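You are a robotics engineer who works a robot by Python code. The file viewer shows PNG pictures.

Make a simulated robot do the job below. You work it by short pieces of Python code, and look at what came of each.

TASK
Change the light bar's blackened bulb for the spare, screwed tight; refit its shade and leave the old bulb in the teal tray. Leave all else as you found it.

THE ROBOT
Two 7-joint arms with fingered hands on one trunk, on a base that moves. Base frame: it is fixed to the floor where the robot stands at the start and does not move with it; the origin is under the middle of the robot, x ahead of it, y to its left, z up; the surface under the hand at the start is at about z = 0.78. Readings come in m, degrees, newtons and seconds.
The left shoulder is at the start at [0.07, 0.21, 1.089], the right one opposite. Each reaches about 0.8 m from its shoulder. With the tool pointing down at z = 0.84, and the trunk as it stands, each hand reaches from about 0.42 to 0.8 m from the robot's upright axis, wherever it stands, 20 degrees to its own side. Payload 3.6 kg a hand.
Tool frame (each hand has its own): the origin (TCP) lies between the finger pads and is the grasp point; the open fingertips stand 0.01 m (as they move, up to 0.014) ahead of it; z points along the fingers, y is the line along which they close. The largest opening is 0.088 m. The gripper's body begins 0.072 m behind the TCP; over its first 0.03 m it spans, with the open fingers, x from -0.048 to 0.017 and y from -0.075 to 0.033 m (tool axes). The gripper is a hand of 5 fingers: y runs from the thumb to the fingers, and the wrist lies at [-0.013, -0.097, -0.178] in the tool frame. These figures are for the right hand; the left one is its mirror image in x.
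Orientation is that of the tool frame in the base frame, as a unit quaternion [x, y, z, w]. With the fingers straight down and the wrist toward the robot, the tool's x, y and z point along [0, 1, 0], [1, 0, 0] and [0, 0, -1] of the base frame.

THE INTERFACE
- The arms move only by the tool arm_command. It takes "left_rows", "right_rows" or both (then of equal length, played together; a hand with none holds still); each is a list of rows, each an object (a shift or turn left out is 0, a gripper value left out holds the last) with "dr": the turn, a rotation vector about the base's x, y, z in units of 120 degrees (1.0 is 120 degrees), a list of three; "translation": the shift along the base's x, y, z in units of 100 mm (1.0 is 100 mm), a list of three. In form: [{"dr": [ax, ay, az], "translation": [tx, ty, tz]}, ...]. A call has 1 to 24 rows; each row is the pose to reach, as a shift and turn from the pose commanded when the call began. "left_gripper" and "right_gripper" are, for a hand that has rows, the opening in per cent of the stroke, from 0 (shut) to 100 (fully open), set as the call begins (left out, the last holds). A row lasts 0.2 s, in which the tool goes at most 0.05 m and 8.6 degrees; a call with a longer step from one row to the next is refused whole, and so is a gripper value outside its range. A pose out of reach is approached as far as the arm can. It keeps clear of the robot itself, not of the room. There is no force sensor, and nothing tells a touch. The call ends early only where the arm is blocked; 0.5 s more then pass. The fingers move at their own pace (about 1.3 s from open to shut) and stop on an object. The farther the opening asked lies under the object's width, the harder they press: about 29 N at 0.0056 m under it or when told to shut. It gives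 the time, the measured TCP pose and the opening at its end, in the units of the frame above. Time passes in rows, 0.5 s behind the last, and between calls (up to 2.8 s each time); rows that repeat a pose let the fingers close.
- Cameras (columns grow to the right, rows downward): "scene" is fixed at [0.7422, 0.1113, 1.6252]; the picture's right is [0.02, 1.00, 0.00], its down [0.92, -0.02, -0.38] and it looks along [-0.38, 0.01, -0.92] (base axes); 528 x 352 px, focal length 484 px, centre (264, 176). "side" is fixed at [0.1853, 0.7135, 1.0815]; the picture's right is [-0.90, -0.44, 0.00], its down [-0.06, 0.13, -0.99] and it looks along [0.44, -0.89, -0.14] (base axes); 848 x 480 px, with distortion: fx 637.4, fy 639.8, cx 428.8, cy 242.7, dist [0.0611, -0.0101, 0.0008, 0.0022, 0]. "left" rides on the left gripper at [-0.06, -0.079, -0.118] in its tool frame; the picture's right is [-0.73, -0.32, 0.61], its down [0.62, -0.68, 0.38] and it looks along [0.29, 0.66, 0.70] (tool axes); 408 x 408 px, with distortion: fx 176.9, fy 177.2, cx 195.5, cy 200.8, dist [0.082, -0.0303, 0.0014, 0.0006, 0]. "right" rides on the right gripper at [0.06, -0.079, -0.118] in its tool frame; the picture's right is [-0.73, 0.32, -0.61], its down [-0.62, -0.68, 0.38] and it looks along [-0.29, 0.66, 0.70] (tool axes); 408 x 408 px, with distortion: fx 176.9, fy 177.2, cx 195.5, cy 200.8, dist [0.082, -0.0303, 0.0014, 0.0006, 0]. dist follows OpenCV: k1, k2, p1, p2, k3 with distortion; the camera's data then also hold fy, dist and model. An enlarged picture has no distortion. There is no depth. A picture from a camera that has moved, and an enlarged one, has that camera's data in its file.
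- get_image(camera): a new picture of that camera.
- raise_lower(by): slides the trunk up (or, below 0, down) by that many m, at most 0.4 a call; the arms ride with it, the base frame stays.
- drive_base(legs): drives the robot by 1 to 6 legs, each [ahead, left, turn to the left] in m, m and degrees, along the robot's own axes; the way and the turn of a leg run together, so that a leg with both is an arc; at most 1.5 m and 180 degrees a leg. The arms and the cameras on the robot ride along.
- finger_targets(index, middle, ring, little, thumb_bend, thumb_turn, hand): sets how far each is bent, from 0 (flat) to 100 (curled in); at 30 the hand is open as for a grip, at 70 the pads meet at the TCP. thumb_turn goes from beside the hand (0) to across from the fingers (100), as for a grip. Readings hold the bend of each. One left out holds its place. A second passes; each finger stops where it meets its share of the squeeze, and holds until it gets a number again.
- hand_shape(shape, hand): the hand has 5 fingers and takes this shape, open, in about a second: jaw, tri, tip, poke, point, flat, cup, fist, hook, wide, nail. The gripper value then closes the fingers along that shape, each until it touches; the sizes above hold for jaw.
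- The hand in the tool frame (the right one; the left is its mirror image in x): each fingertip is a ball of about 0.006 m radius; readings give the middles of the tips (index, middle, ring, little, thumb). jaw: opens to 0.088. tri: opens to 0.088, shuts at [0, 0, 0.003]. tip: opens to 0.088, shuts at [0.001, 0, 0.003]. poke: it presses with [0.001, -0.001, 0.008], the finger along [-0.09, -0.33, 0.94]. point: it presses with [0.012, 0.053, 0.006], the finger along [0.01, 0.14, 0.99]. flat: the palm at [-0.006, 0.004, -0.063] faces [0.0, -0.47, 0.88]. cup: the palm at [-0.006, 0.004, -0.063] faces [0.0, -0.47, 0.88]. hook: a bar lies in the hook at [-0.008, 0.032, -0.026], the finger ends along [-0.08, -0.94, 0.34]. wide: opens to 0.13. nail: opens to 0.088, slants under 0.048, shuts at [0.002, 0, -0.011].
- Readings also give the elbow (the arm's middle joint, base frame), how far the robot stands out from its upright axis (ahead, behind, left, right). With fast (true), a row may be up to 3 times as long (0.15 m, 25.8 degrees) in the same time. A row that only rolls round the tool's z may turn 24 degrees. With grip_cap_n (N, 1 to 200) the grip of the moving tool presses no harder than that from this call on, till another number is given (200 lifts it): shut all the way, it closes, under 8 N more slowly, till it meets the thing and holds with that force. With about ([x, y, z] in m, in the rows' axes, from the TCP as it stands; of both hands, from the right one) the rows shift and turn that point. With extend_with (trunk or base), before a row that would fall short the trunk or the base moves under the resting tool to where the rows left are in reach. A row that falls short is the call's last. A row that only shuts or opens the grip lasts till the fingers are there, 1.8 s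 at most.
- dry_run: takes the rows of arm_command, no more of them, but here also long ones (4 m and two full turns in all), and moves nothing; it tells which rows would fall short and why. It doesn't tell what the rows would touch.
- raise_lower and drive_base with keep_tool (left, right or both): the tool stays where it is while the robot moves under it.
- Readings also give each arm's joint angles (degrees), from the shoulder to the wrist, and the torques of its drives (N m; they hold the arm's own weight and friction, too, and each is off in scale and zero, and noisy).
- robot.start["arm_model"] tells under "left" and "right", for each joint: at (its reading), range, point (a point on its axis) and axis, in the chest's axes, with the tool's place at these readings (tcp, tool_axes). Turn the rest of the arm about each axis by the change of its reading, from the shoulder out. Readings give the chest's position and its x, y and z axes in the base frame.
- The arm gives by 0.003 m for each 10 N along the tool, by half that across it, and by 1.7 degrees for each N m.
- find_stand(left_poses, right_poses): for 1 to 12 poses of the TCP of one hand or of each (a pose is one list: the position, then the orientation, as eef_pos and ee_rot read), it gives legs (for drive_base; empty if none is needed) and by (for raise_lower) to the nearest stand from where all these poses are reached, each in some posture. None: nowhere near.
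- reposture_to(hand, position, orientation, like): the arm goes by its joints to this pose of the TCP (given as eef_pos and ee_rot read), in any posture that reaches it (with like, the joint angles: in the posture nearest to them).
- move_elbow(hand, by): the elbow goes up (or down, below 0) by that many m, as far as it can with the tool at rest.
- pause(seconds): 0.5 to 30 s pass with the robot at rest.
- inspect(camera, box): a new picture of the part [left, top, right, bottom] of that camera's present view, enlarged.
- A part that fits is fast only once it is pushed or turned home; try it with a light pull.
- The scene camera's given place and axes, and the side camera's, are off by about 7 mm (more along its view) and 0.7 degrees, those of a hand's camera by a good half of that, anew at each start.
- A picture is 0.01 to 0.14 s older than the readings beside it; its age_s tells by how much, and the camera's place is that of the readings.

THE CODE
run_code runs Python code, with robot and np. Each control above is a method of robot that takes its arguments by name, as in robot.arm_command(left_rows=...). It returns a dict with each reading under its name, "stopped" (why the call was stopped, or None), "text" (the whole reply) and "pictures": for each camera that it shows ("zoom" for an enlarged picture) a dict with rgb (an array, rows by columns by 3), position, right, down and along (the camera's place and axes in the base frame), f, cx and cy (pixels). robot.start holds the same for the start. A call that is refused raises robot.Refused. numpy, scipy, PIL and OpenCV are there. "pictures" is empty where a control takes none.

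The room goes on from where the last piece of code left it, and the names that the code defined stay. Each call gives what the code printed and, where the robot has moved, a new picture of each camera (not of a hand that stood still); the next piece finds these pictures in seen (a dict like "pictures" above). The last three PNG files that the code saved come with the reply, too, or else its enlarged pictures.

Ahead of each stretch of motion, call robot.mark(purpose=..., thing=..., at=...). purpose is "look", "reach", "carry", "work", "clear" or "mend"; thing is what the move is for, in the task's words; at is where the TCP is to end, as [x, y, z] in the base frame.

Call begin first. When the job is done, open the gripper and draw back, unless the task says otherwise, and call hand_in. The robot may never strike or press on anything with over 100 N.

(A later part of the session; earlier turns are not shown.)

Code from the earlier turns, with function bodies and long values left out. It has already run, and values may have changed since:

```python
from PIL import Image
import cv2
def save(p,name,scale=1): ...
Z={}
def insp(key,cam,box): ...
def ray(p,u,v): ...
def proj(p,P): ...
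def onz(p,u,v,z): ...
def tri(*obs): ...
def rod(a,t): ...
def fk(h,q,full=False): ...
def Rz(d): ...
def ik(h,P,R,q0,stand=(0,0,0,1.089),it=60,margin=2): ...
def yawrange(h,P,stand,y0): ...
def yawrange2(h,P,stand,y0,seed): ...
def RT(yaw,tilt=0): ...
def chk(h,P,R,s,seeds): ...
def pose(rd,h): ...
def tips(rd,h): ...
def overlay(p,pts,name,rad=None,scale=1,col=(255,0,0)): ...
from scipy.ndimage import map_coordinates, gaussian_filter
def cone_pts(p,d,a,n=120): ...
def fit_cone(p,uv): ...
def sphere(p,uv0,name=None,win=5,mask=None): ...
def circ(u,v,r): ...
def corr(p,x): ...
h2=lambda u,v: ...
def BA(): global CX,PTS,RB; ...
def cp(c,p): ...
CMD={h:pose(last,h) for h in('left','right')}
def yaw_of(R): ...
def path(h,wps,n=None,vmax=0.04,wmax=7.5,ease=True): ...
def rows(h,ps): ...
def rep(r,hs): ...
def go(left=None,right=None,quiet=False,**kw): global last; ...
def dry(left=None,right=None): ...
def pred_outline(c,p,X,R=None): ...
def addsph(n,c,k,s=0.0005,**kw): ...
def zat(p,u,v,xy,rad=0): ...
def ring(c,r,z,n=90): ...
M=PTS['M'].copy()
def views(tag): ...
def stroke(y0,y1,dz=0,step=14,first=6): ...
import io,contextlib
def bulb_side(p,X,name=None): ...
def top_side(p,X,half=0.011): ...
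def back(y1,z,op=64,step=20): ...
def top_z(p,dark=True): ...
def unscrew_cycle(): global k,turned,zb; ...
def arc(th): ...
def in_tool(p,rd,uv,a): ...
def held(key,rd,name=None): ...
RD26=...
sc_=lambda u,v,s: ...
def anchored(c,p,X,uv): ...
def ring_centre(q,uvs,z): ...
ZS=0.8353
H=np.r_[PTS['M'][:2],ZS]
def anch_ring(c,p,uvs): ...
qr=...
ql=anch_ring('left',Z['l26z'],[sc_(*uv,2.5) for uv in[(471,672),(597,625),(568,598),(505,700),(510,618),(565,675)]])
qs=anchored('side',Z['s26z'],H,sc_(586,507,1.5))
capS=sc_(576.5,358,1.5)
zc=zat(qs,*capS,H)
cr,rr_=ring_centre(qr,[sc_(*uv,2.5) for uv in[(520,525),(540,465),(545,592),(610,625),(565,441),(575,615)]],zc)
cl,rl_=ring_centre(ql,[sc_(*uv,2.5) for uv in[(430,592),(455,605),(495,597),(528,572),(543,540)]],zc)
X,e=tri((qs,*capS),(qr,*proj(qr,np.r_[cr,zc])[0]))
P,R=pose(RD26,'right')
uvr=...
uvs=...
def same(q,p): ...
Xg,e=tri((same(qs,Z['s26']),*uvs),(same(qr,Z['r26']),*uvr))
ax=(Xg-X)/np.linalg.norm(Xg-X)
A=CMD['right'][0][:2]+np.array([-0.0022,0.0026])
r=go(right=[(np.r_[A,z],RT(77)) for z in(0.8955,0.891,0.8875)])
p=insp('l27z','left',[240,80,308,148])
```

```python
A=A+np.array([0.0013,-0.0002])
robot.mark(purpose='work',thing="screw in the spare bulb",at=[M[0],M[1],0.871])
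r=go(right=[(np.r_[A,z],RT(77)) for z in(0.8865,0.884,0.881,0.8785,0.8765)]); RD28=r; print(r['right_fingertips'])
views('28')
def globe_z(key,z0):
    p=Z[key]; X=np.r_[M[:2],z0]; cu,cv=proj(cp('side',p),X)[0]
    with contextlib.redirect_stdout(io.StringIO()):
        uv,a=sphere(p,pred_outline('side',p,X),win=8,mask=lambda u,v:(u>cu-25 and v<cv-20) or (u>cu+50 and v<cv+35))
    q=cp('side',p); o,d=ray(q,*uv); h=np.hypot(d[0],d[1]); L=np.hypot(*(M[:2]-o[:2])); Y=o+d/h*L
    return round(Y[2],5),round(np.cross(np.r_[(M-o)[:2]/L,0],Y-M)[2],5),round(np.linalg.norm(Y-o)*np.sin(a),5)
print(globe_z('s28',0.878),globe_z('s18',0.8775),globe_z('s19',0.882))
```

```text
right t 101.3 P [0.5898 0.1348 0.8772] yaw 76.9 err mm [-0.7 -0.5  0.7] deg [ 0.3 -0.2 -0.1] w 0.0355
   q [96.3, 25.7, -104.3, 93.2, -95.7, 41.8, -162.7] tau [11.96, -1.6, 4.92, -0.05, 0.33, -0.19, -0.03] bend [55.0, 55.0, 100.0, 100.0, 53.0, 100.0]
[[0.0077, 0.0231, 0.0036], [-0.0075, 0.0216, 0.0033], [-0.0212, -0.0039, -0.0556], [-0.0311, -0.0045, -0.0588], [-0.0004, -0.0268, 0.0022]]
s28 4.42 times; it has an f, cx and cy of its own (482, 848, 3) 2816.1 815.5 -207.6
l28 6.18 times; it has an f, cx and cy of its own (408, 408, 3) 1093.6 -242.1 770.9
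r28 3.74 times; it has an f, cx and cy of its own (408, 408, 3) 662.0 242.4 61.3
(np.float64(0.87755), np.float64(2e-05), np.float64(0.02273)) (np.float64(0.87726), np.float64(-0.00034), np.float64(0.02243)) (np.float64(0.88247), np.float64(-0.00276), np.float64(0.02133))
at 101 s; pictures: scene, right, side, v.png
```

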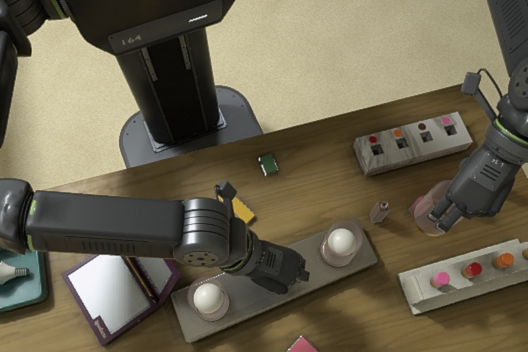

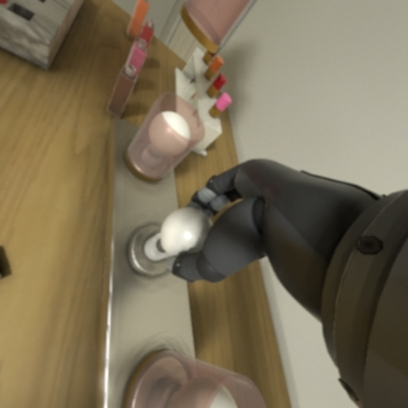

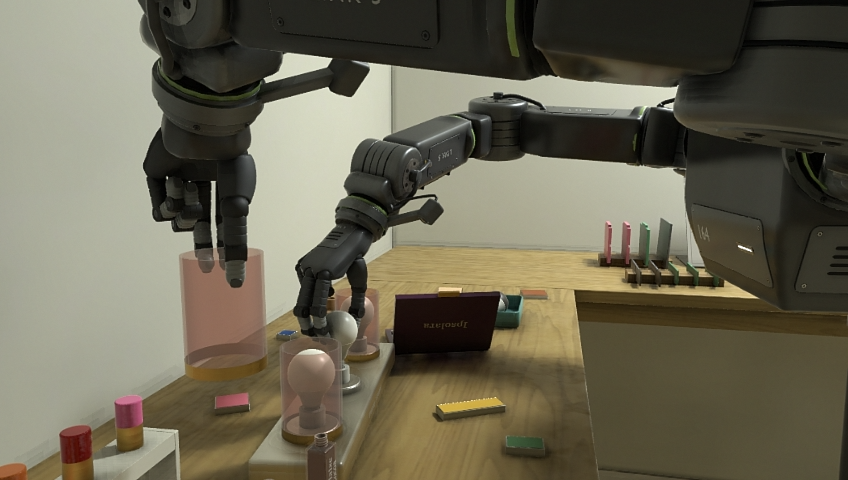

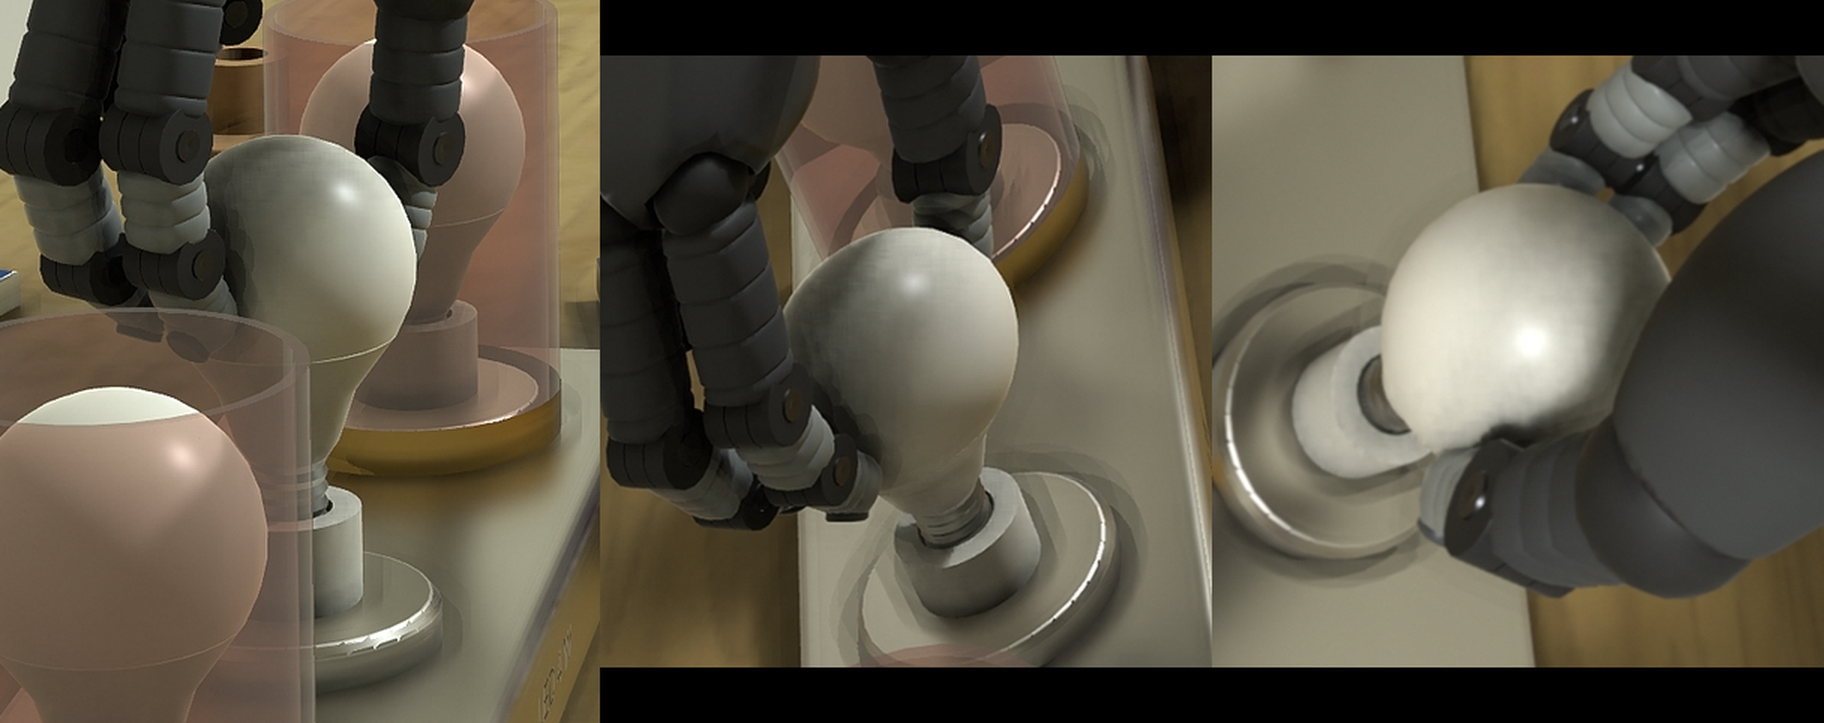

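```python
def stroke2(y0,y1,P1,step=15):
    n=int(np.ceil(abs(y1-y0)/step))+1
    v=np.ones(n); v[0]=0.5; v[-1]=0.5; f=np.cumsum(v)/v.sum(); P=CMD['right'][0].copy()
    return [(P+(np.array(P1)-P)*[min(1,2.5*k),min(1,2.5*k),k],RT(y0+(y1-y0)*k)) for k in f]
r=go(right=stroke2(77,-37,[0.5908,0.1330,0.8750],step=13)); print(r['right_fingertips'])
views('29')
def band_z(key,z0):
    """height of the bulb from its neck's right outline, by template against the picture at the thread's start"""
    a=cv2.cvtColor(Z['s28']['rgb'],cv2.COLOR_RGB2GRAY).astype(np.float32); b=cv2.cvtColor(Z[key]['rgb'],cv2.COLOR_RGB2GRAY).astype(np.float32)
    return None
print(globe_z('s29',0.877))
```

```text
right t 103.9 P [0.5882 0.1333 0.8757] yaw -36.9 err mm [-2.6  0.3  0.7] deg [-0.4  0.1  0.1] w 0.0349
   q [114.0, -12.1, -132.2, 72.9, -78.1, 81.5, -46.8] tau [14.18, 1.37, 4.2, -4.43, -0.38, -0.2, 0.09] bend [55.0, 55.0, 100.0, 100.0, 54.0, 100.0]
[[0.0081, 0.0222, 0.0024], [-0.0063, 0.024, 0.0039], [-0.0212, -0.0039, -0.0556], [-0.0311, -0.0045, -0.0588], [-0.0004, -0.0257, 0.0014]]
s29 4.42 times; it has an f, cx and cy of its own (482, 848, 3) 2816.1 815.5 -207.6
l29 6.18 times; it has an f, cx and cy of its own (408, 408, 3) 1093.6 -242.1 770.9
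r29 3.74 times; it has an f, cx and cy of its own (408, 408, 3) 662.0 242.4 61.3
(np.float64(0.87595), np.float64(0.00071), np.float64(0.02324))
at 104 s; pictures: scene, right, side, v.png
```

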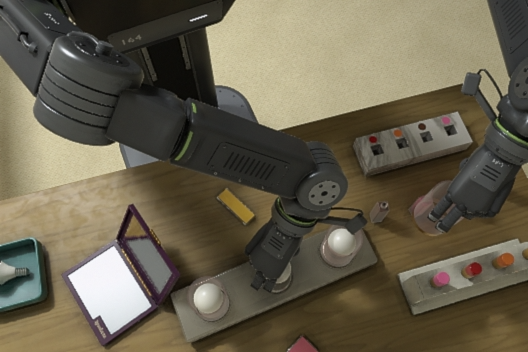

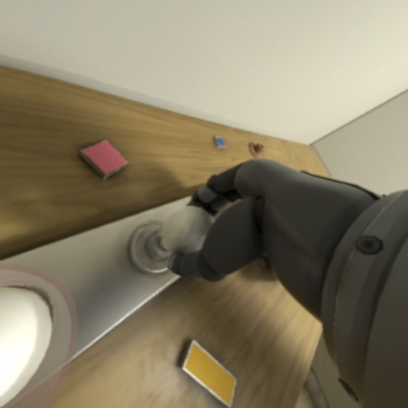

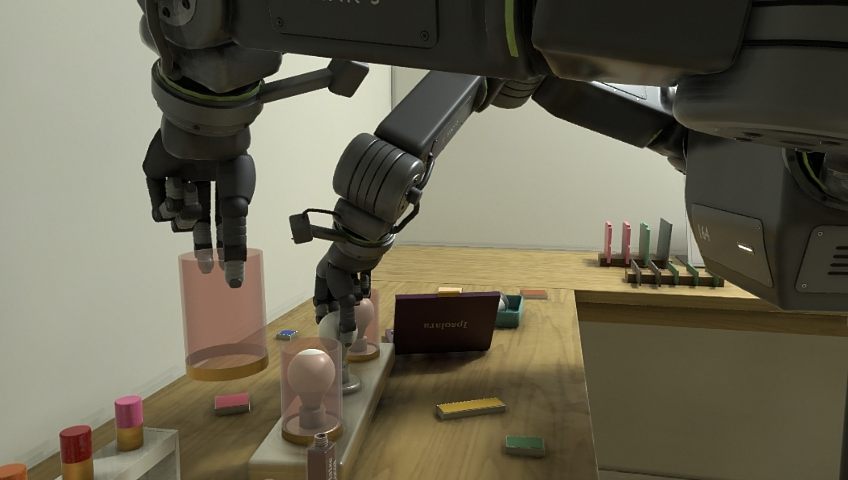

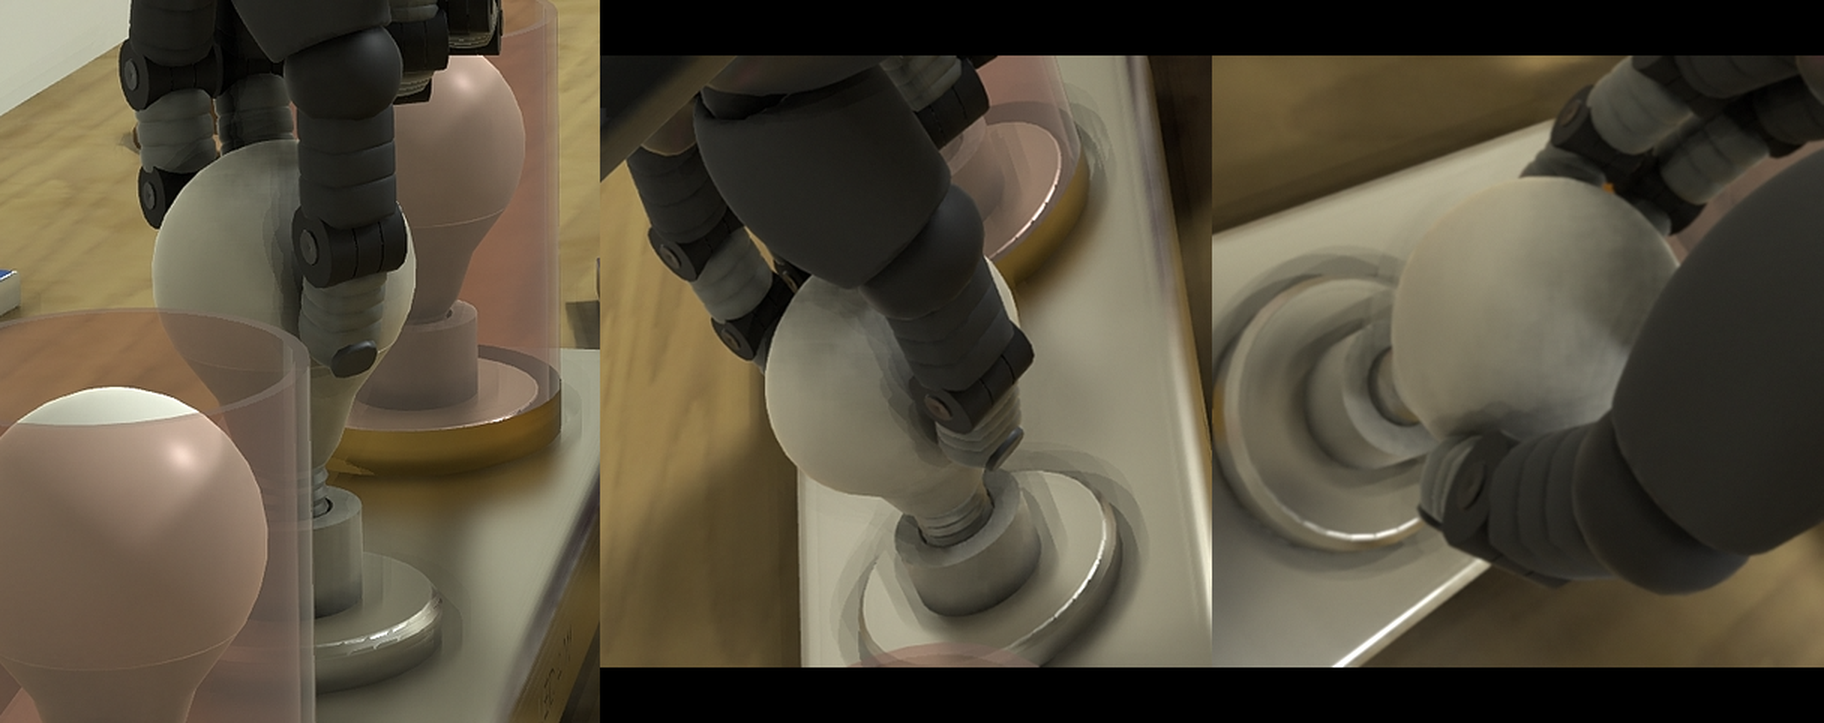

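```python
from scipy.optimize import brentq
def top_z2(p,z0,ur=(-34,6)):
    q=cp('side',p); u0=proj(q,np.r_[M[:2],z0])[0][0]; im=gaussian_filter(p['rgb'].astype(float),(0.7,0.7,0)); zs=[]
    v=np.r_[M[:2],z0]-q['position']; L=np.linalg.norm(v); oc=cone_pts(q,v/L,np.arcsin(RB/L),720); oc=oc[oc[:,1]<oc[:,1].mean()]
    for u in range(int(u0)+ur[0],int(u0)+ur[1]):
        v0=int(round(oc[np.argmin(abs(oc[:,0]-u)),1])); col=im[v0-8:v0+9,u]; g=np.linalg.norm(np.diff(col,axis=0),axis=1); j=g.argmax()
        if not 0<j<len(g)-1: continue
        j=j+0.5*(g[j-1]-g[j+1])/(g[j-1]-2*g[j]+g[j+1]); vv=v0-8+j+0.5
        o,d=ray(q,u,vv); zr=zat(q,u,vv,M)
        try: zs.append(brentq(lambda z:np.linalg.norm(np.cross(np.r_[M[:2],z]-o,d))-RB,zr-0.04,zr))
        except Exception: pass
    return float(np.median(zs))
print('old seated',top_z2(Z['s5'],0.8692),top_z2(Z['s6'],0.8692),top_z2(Z['s7'],0.8692),'spare',top_z2(Z['s28'],0.8778),top_z2(Z['s29'],0.877))
zb=top_z2(Z['s29'],0.877); k=30; YA,YB=-37,78; turnedS=114
OFF=np.array([-0.0015,-0.0003,0.0])
def screw_cycle(cap=10,y1=None,step=17):
    global zb,k,turnedS
    y1=YA if y1 is None else y1
    r=back(YB,zb+0.0010); assert not r['stopped']
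    r=go(right=[CMD['right']]+stroke(YB,y1,dz=-0.0013*(YB-y1)/115,step=step),right_gripper=0,grip_cap_n=cap); assert not r['stopped']
    print(r['right_fingertips'])
    with contextlib.redirect_stdout(io.StringIO()): views(str(k))
    z=top_z2(Z['s%d'%k],zb-0.0008); k+=1; turnedS+=YB-y1
    dz=z-zb; zb=z; print('turned',turnedS,'z',round(zb,5),'dz',round(dz,5)); return dz
for i in range(2):
    dz=screw_cycle()
    if not -0.0012<dz<-0.0005: break
```

```text
old seated 0.8693118963880808 0.8694495704985412 0.8693108298194541 spare 0.877957768458183 0.877006311487514
right t 106.5 P [0.5879 0.1331 0.8775] yaw 77.7 err mm [-2.9  0.3 -0.5] deg [ 0.1 -0.  -0.3] w 0.0567
   q [104.5, 23.4, -115.3, 93.6, -87.7, 33.8, -163.9] tau [14.2, -0.28, 5.73, -2.14, -0.19, -0.43, 0.02] bend [45.0, 44.0, 95.0, 96.0, 44.0, 99.0]
right t 110.2 P [0.5888 0.1331 0.8761] yaw -37.1 err mm [-2.   0.3 -0.6] deg [-0.1  0.1 -0.1] w 0.0356
   q [114.7, -12.2, -132.5, 73.3, -77.4, 81.0, -46.5] tau [16.68, 3.42, 3.99, -4.39, -0.69, 0.61, 0.05] bend [54.0, 54.0, 100.0, 100.0, 53.0, 100.0]
[[0.0088, 0.0243, 0.0042], [-0.0081, 0.0225, 0.0031], [-0.0208, -0.0046, -0.0558], [-0.0308, -0.0049, -0.0594], [-0.0002, -0.0256, 0.0018]]
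turned 229 z 0.8762 dz -0.0008
right t 112.3 P [0.5889 0.1326 0.8797] yaw 77.8 err mm [-1.9 -0.2  2.5] deg [-0.1 -0.3 -0.2] w 0.0574
   q [104.7, 23.4, -115.3, 93.4, -87.5, 34.2, -164.1] tau [14.25, 0.61, 6.1, -2.21, -0.03, -0.46, -0.03] bend [44.0, 44.0, 95.0, 96.0, 44.0, 99.0]
right t 116.0 P [0.5882 0.1327 0.8762] yaw -37.0 err mm [-2.6 -0.1  0.3] deg [-0.1 -0.1 -0. ] w 0.0368
   q [114.7, -12.1, -132.4, 73.5, -77.7, 81.1, -46.4] tau [13.4, 1.74, 3.59, -3.92, -0.28, 0.05, 0.0] bend [53.0, 53.0, 100.0, 100.0, 52.0, 100.0]
[[0.0068, 0.025, 0.0028], [-0.0069, 0.0234, 0.0042], [-0.0212, -0.0052, -0.054], [-0.0308, -0.0057, -0.0593], [0.0001, -0.0263, 0.0015]]
turned 344 z 0.87532 dz -0.00088
at 116 s; pictures: scene, side, v.png
```

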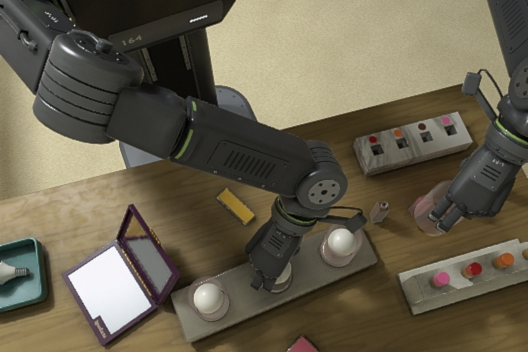

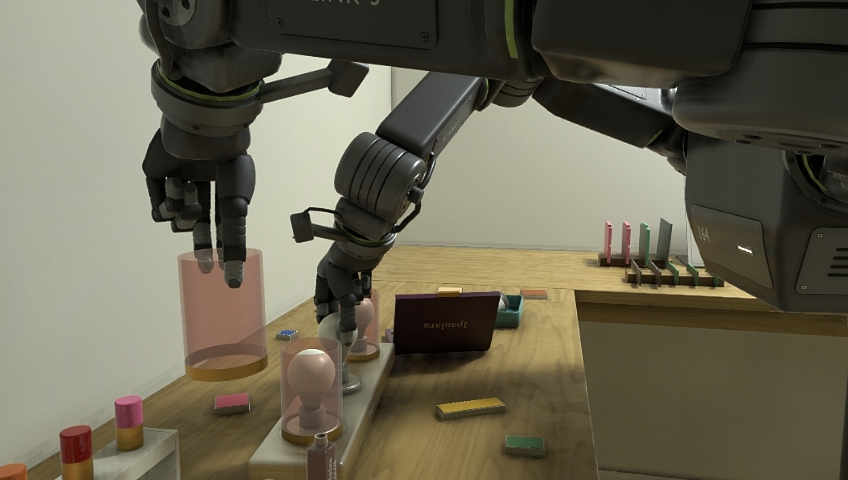

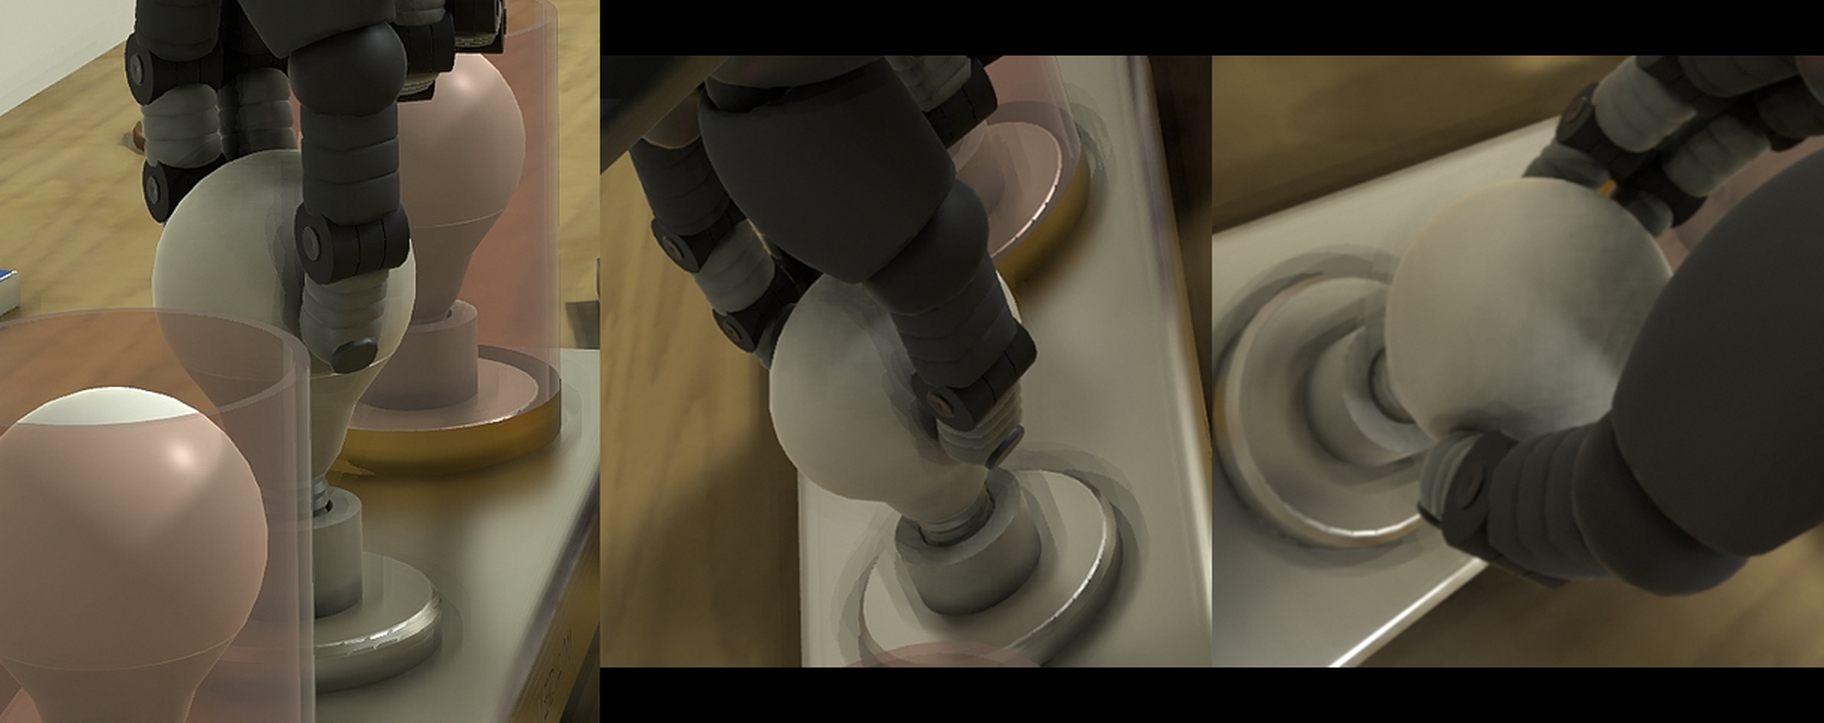

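```python
for i in range(6):
    dz=screw_cycle()
    if not -0.0012<dz<-0.0005 or zb<0.8703: break
```

```text
right t 118.1 P [0.5884 0.1324 0.8766] yaw 78.1 err mm [-2.4 -0.4  0.3] deg [ 0.1 -0.1  0.1] w 0.0554
   q [104.4, 23.4, -115.6, 93.5, -87.4, 33.5, -164.3] tau [14.27, 0.47, 5.95, -2.26, -0.02, -0.45, -0.06] bend [45.0, 45.0, 95.0, 96.0, 45.0, 99.0]
right t 121.3 P [0.5886 0.1324 0.876 ] yaw -37.0 err mm [-2.2 -0.4  1. ] deg [-0.3 -0.3 -0. ] w 0.0367
   q [114.5, -12.2, -132.4, 73.3, -77.9, 81.1, -46.3] tau [15.73, 2.87, 3.02, -4.71, -0.63, 0.62, 0.07] bend [53.0, 54.0, 100.0, 100.0, 54.0, 100.0]
[[0.0064, 0.0244, 0.0035], [-0.0076, 0.0236, 0.0033], [-0.0214, -0.0051, -0.0554], [-0.0306, -0.0037, -0.0586], [0.0001, -0.0261, 0.002]]
turned 459 z 0.87445 dz -0.00087
right t 123.4 P [0.5881 0.1325 0.876 ] yaw 77.9 err mm [-2.7 -0.3  0.6] deg [ 0.2 -0.3 -0.1] w 0.0561
   q [104.6, 23.4, -115.8, 93.6, -87.6, 33.3, -164.1] tau [14.17, 0.63, 6.18, -2.26, -0.03, -0.45, -0.05] bend [44.0, 45.0, 95.0, 96.0, 44.0, 99.0]
right t 126.8 P [0.5888 0.1328 0.8729] yaw -37.0 err mm [-2.  -0.  -1.2] deg [-0.2 -0.5 -0. ] w 0.036
   q [113.7, -12.1, -132.0, 73.2, -78.9, 81.4, -45.9] tau [15.15, 1.75, 3.64, -4.29, -0.41, 0.09, 0.02] bend [53.0, 54.0, 100.0, 100.0, 52.0, 100.0]
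[[0.0072, 0.0238, 0.0034], [-0.007, 0.0237, 0.0043], [-0.021, -0.0047, -0.0538], [-0.0304, -0.0054, -0.0582], [0.0, -0.0272, 0.0019]]
turned 574 z 0.87358 dz -0.00086
right t 128.9 P [0.5886 0.1317 0.8744] yaw 77.9 err mm [-2.2 -1.1 -0.2] deg [-0.  -0.2 -0.1] w 0.0553
   q [104.4, 23.1, -116.1, 93.3, -87.9, 33.1, -163.8] tau [14.11, 0.55, 6.13, -2.13, -0.07, -0.41, -0.04] bend [45.0, 44.0, 95.0, 96.0, 46.0, 99.0]
right t 132.7 P [0.5877 0.1326 0.8738] yaw -37.0 err mm [-3.1 -0.2  0.5] deg [ 0.  0. -0.] w 0.0361
   q [114.4, -12.1, -132.3, 73.4, -77.9, 81.1, -46.3] tau [15.31, 2.57, 4.09, -4.28, -0.51, 0.33, 0.0] bend [53.0, 54.0, 100.0, 100.0, 54.0, 100.0]
[[0.0072, 0.0241, 0.0039], [-0.0073, 0.0231, 0.0029], [-0.0205, -0.0048, -0.0556], [-0.0314, -0.0046, -0.0588], [0.0, -0.0259, 0.0028]]
turned 689 z 0.87272 dz -0.00087
right t 134.8 P [0.5883 0.133  0.8757] yaw 77.8 err mm [-2.5  0.2  2. ] deg [ 0.1 -0.2 -0.2] w 0.0577
   q [104.3, 23.1, -115.8, 93.2, -87.7, 33.3, -164.0] tau [14.18, 0.62, 6.19, -2.22, -0.05, -0.38, -0.03] bend [44.0, 44.0, 95.0, 96.0, 44.0, 100.0]
right t 137.9 P [0.5895 0.1334 0.8721] yaw -37.3 err mm [-1.3  0.6 -0.3] deg [ 0.1  0.2 -0.3] w 0.0359
   q [114.0, -11.9, -131.9, 73.2, -78.2, 81.4, -46.2] tau [14.64, 2.09, 3.65, -4.0, -0.22, 0.67, -0.02] bend [54.0, 53.0, 100.0, 100.0, 54.0, 100.0]
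[[0.0077, 0.0238, 0.003], [-0.0065, 0.0238, 0.0022], [-0.021, -0.0043, -0.0544], [-0.0311, -0.0065, -0.0591], [0.0014, -0.0267, 0.0025]]
turned 804 z 0.87195 dz -0.00076
right t 140.0 P [0.587  0.1316 0.8729] yaw 77.9 err mm [-3.8 -1.2 -0.1] deg [ 0.1 -0.1 -0.1] w 0.0576
   q [106.2, 22.4, -118.7, 93.7, -86.4, 31.0, -163.5] tau [14.24, 0.61, 6.08, -2.35, -0.05, -0.47, -0.04] bend [44.0, 45.0, 95.0, 96.0, 44.0, 99.0]
right t 143.9 P [0.5885 0.1346 0.8721] yaw -37.3 err mm [-2.3  1.8  0.4] deg [-0.3  0.  -0.3] w 0.0368
   q [113.7, -12.2, -132.2, 73.0, -78.4, 81.4, -46.1] tau [15.11, 2.42, 3.69, -4.33, -0.47, 0.72, -0.03] bend [53.0, 53.0, 100.0, 100.0, 54.0, 100.0]
[[0.0073, 0.0234, 0.0034], [-0.0084, 0.0255, 0.0029], [-0.0212, -0.0049, -0.0555], [-0.0317, -0.0047, -0.0586], [0.0002, -0.025, 0.0037]]
turned 919 z 0.87105 dz -0.0009
right t 146.7 P [0.5896 0.1322 0.872 ] yaw 78.1 err mm [-1.2 -0.6 -0.1] deg [-0.3 -0.2  0.1] w 0.058
   q [104.0, 23.0, -115.8, 92.8, -87.3, 33.4, -164.8] tau [14.28, -0.33, 6.07, -2.14, -0.03, -0.43, -0.07] bend [44.0, 44.0, 95.0, 97.0, 43.0, 99.0]
right t 150.1 P [0.5885 0.1315 0.8699] yaw -36.9 err mm [-2.3 -1.3 -0.9] deg [ 0.2 -0.1  0.1] w 0.0354
   q [113.7, -11.7, -131.9, 73.6, -78.9, 81.1, -45.8] tau [15.53, 1.73, 4.27, -4.59, -0.51, 0.19, 0.01] bend [54.0, 55.0, 100.0, 100.0, 54.0, 100.0]
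[[0.0074, 0.0229, 0.003], [-0.008, 0.0228, 0.0033], [-0.021, -0.0038, -0.0544], [-0.0307, -0.0052, -0.0594], [-0.0011, -0.0268, 0.0016]]
turned 1034 z 0.8702 dz -0.00085
at 150 s; pictures: scene, right, side, v.png
```

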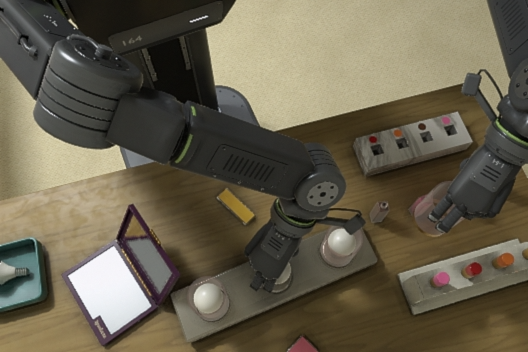

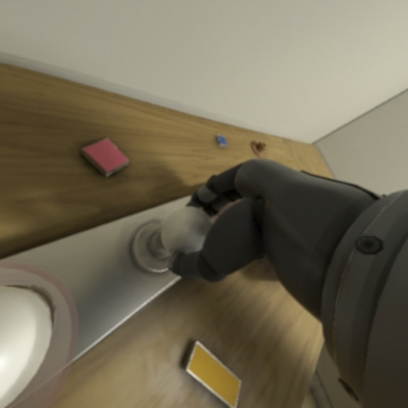

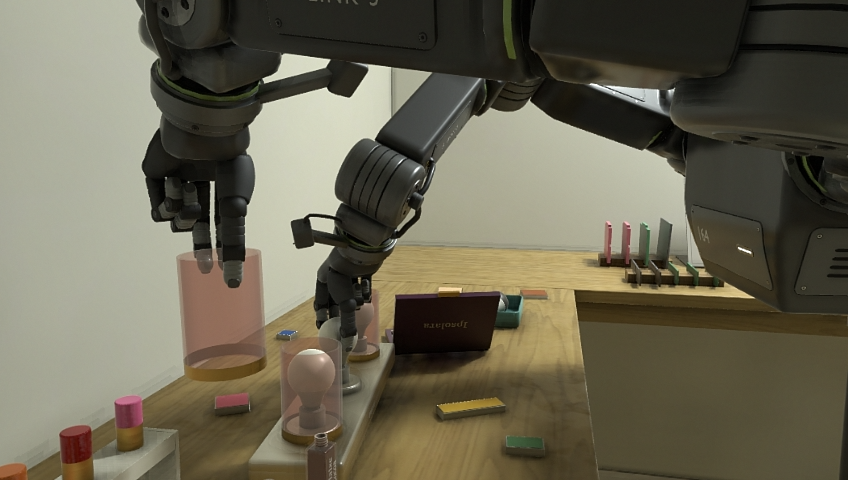

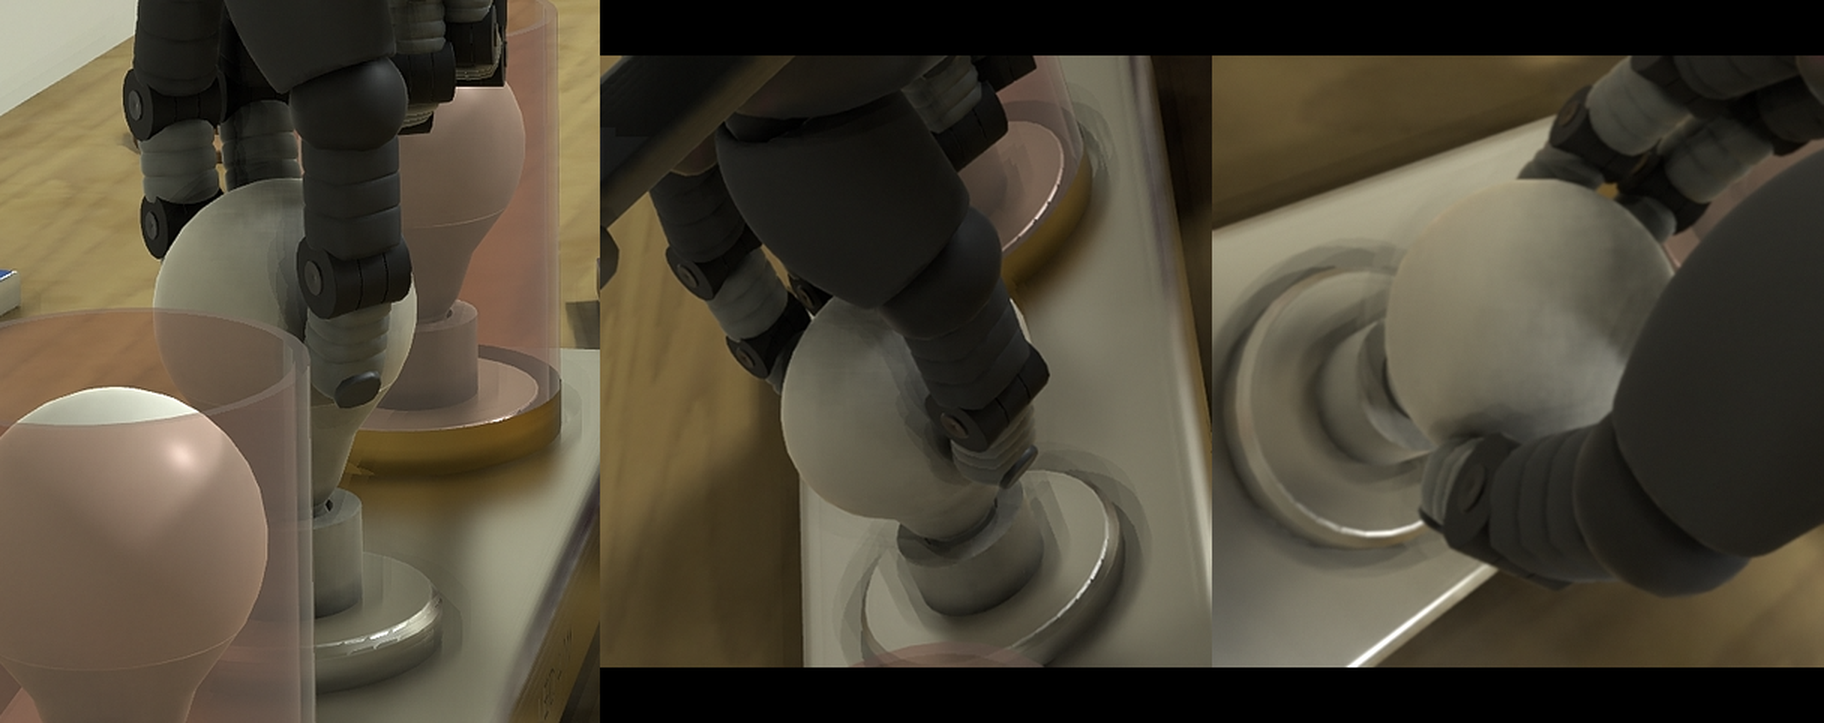

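```python
dz=screw_cycle(cap=10,step=14)
```

```text
right t 152.2 P [0.5886 0.1339 0.8709] yaw 77.8 err mm [-2.2  1.1 -0.3] deg [-0.  -0.1 -0.2] w 0.0559
   q [104.5, 23.1, -116.0, 93.3, -87.8, 33.3, -163.8] tau [14.18, 0.65, 6.16, -2.23, -0.06, -0.45, -0.05] bend [45.0, 44.0, 95.0, 97.0, 45.0, 100.0]
right t 156.1 P [0.5881 0.132  0.8687] yaw -36.6 err mm [-2.7 -0.8 -1.2] deg [-0.2 -0.2  0.4] w 0.0349
   q [113.4, -11.9, -132.2, 73.7, -79.2, 80.8, -45.7] tau [16.82, 3.93, 3.5, -4.7, -0.73, 0.77, 0.17] bend [54.0, 54.0, 100.0, 100.0, 55.0, 100.0]
[[0.0075, 0.0243, 0.0029], [-0.0078, 0.0229, 0.0034], [-0.021, -0.004, -0.0552], [-0.0311, -0.0054, -0.0593], [-0.0019, -0.0254, 0.0027]]
turned 1149 z 0.86956 dz -0.00065
at 156 s; pictures: scene, side, v.png
```

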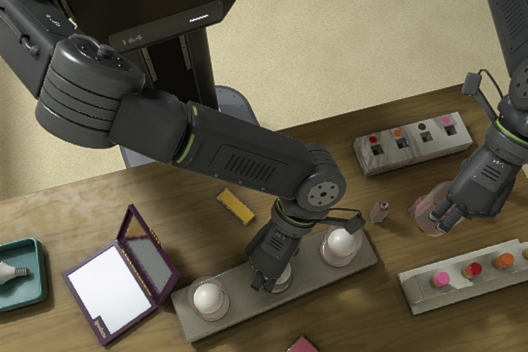

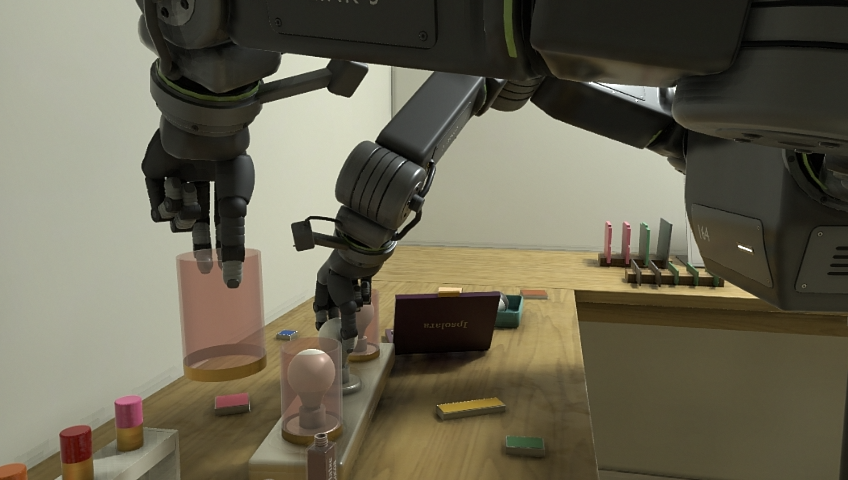

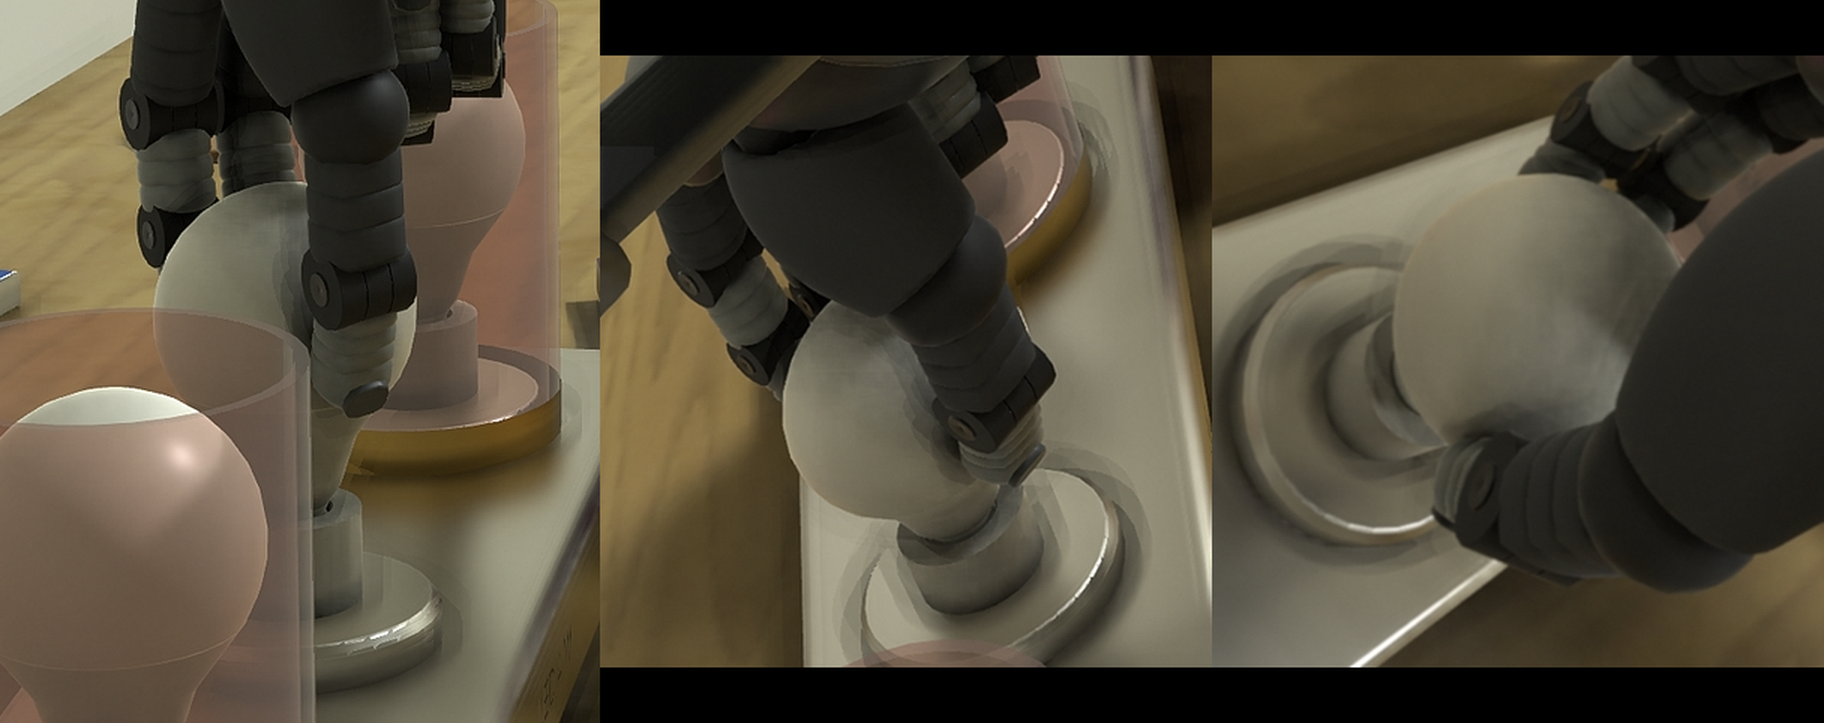

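```python
def tz(r):
    return r['right_joint torques'][6], r['right_fingertips'][4][0], round(yaw_of(pose(r,'right')[1])-yaw_of(CMD['right'][1]),2)
r=back(40,0.8703,step=18); print('free',tz(r))
with contextlib.redirect_stdout(io.StringIO()): views('40')
print('z open',top_z2(Z['s40'],0.8695,(-20,20)))
C=CMD['right'][0].copy()
r=go(right=[CMD['right']]+[(C,RT(y)) for y in(36,30,24,20)],right_gripper=0,grip_cap_n=20); print(tz(r),r['right_fingertips'])
with contextlib.redirect_stdout(io.StringIO()): views('41')
print('z',top_z2(Z['s41'],0.8695,(-20,20)))
```

```text
right t 158.0 P [0.5901 0.1331 0.8724] yaw 39.8 err mm [-0.7  0.3  2.1] deg [-0.1 -0.2 -0.2] w 0.0566
   q [107.1, 17.3, -117.9, 100.0, -117.5, 51.8, -99.8] tau [13.87, 0.78, 5.48, -1.66, -0.47, -0.1, 0.01] bend [45.0, 44.0, 95.0, 96.0, 44.0, 99.0]
free (0.01, -0.0001, np.float64(-0.16))
z open 0.8696348884645184
right t 160.6 P [0.5897 0.1335 0.8697] yaw 20.5 err mm [-1.1  0.7 -0.6] deg [0.  0.  0.5] w 0.0309
   q [106.5, 12.2, -116.9, 97.9, -117.0, 65.1, -81.5] tau [14.99, 2.32, 4.81, -3.6, -0.49, 1.15, 0.19] bend [55.0, 54.0, 100.0, 100.0, 60.0, 100.0]
(0.19, -0.0048, np.float64(0.52)) [[0.0081, 0.0232, 0.0032], [-0.006, 0.0241, 0.0039], [-0.0216, -0.0052, -0.0543], [-0.0314, -0.005, -0.0593], [-0.0048, -0.024, 0.0021]]
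z 0.8696095979095813
at 161 s; pictures: scene, right, side, v.png
```

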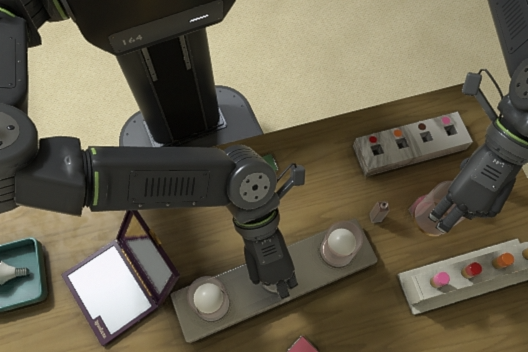

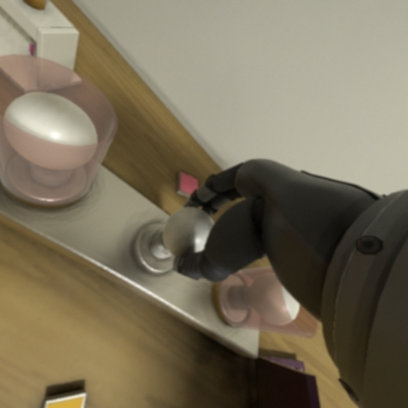

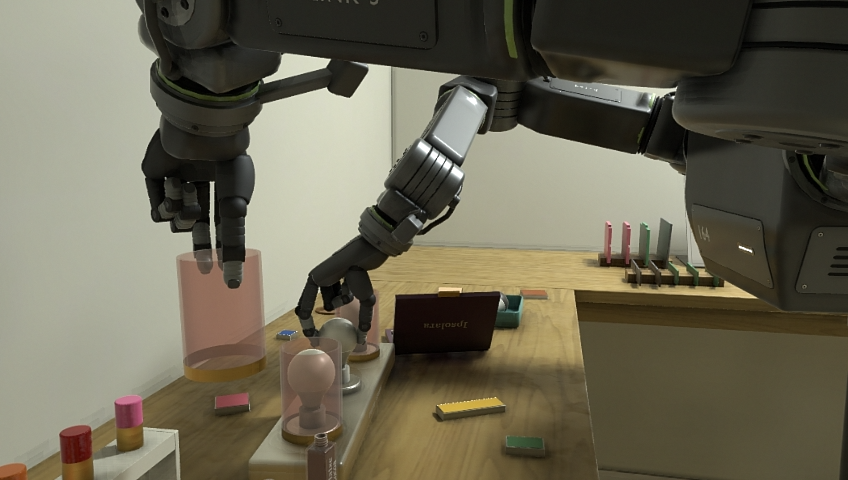

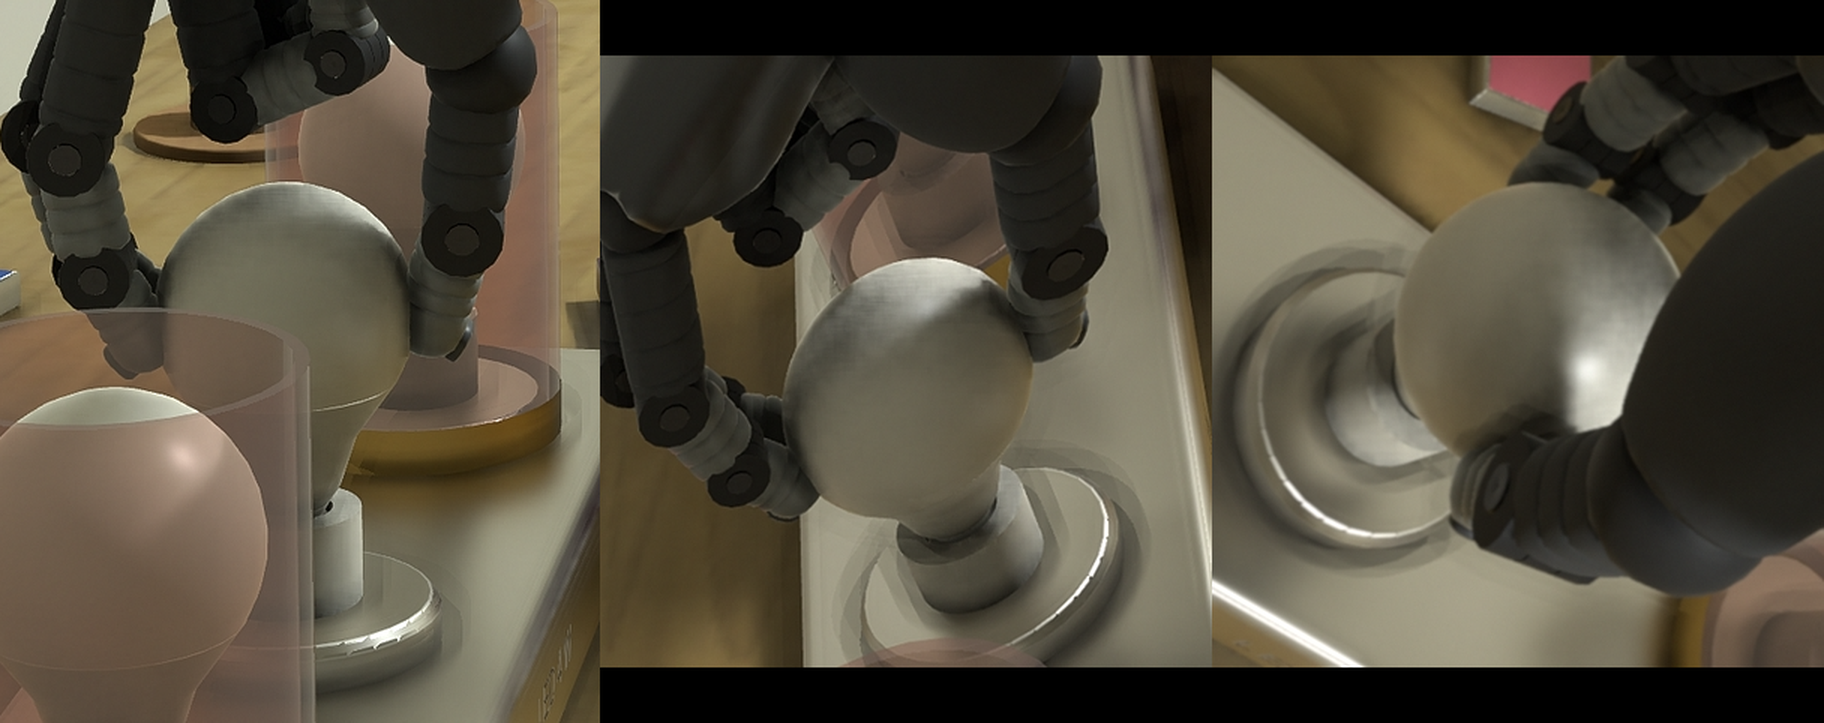

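```python
ZB=[312,312,364,352]
pa=insp('t41','side',ZB)
r=go(right=[(C,RT(y)) for y in(15,9,3,-2)]); print(tz(r),r['right_fingertips'])
with contextlib.redirect_stdout(io.StringIO()): views('42')
pb=insp('t42','side',ZB)
print('z',top_z2(Z['s42'],0.8695,(-20,20)),top_z2(pa,0.8695,(-50,50)),top_z2(pb,0.8695,(-50,50)))
```

```text
t41 12.10 times; it has an f, cx and cy of its own (482, 848, 3) 7714.4 1521.4 -833.3
right t 162.0 P [0.5889 0.1287 0.868 ] yaw -1.5 err mm [-1.9 -4.1 -2.3] deg [-0.2  0.   0.5] w 0.0291
   q [109.3, 4.0, -120.4, 91.7, -107.0, 74.4, -64.5] tau [17.3, -0.57, 8.25, -4.81, -1.42, -0.93, 0.52] bend [54.0, 59.0, 100.0, 100.0, 60.0, 100.0]
(0.52, -0.0042, np.float64(0.54)) [[0.0076, 0.0227, 0.0031], [-0.008, 0.0195, 0.0027], [-0.0213, -0.0033, -0.0547], [-0.0309, -0.0041, -0.0587], [-0.0042, -0.023, 0.0017]]
t42 12.10 times; it has an f, cx and cy of its own (482, 848, 3) 7714.4 1521.4 -833.3
z 0.8688114353754355 0.869478883343753 0.8691863439084725
at 162 s; pictures: scene, right, side, v.png
```

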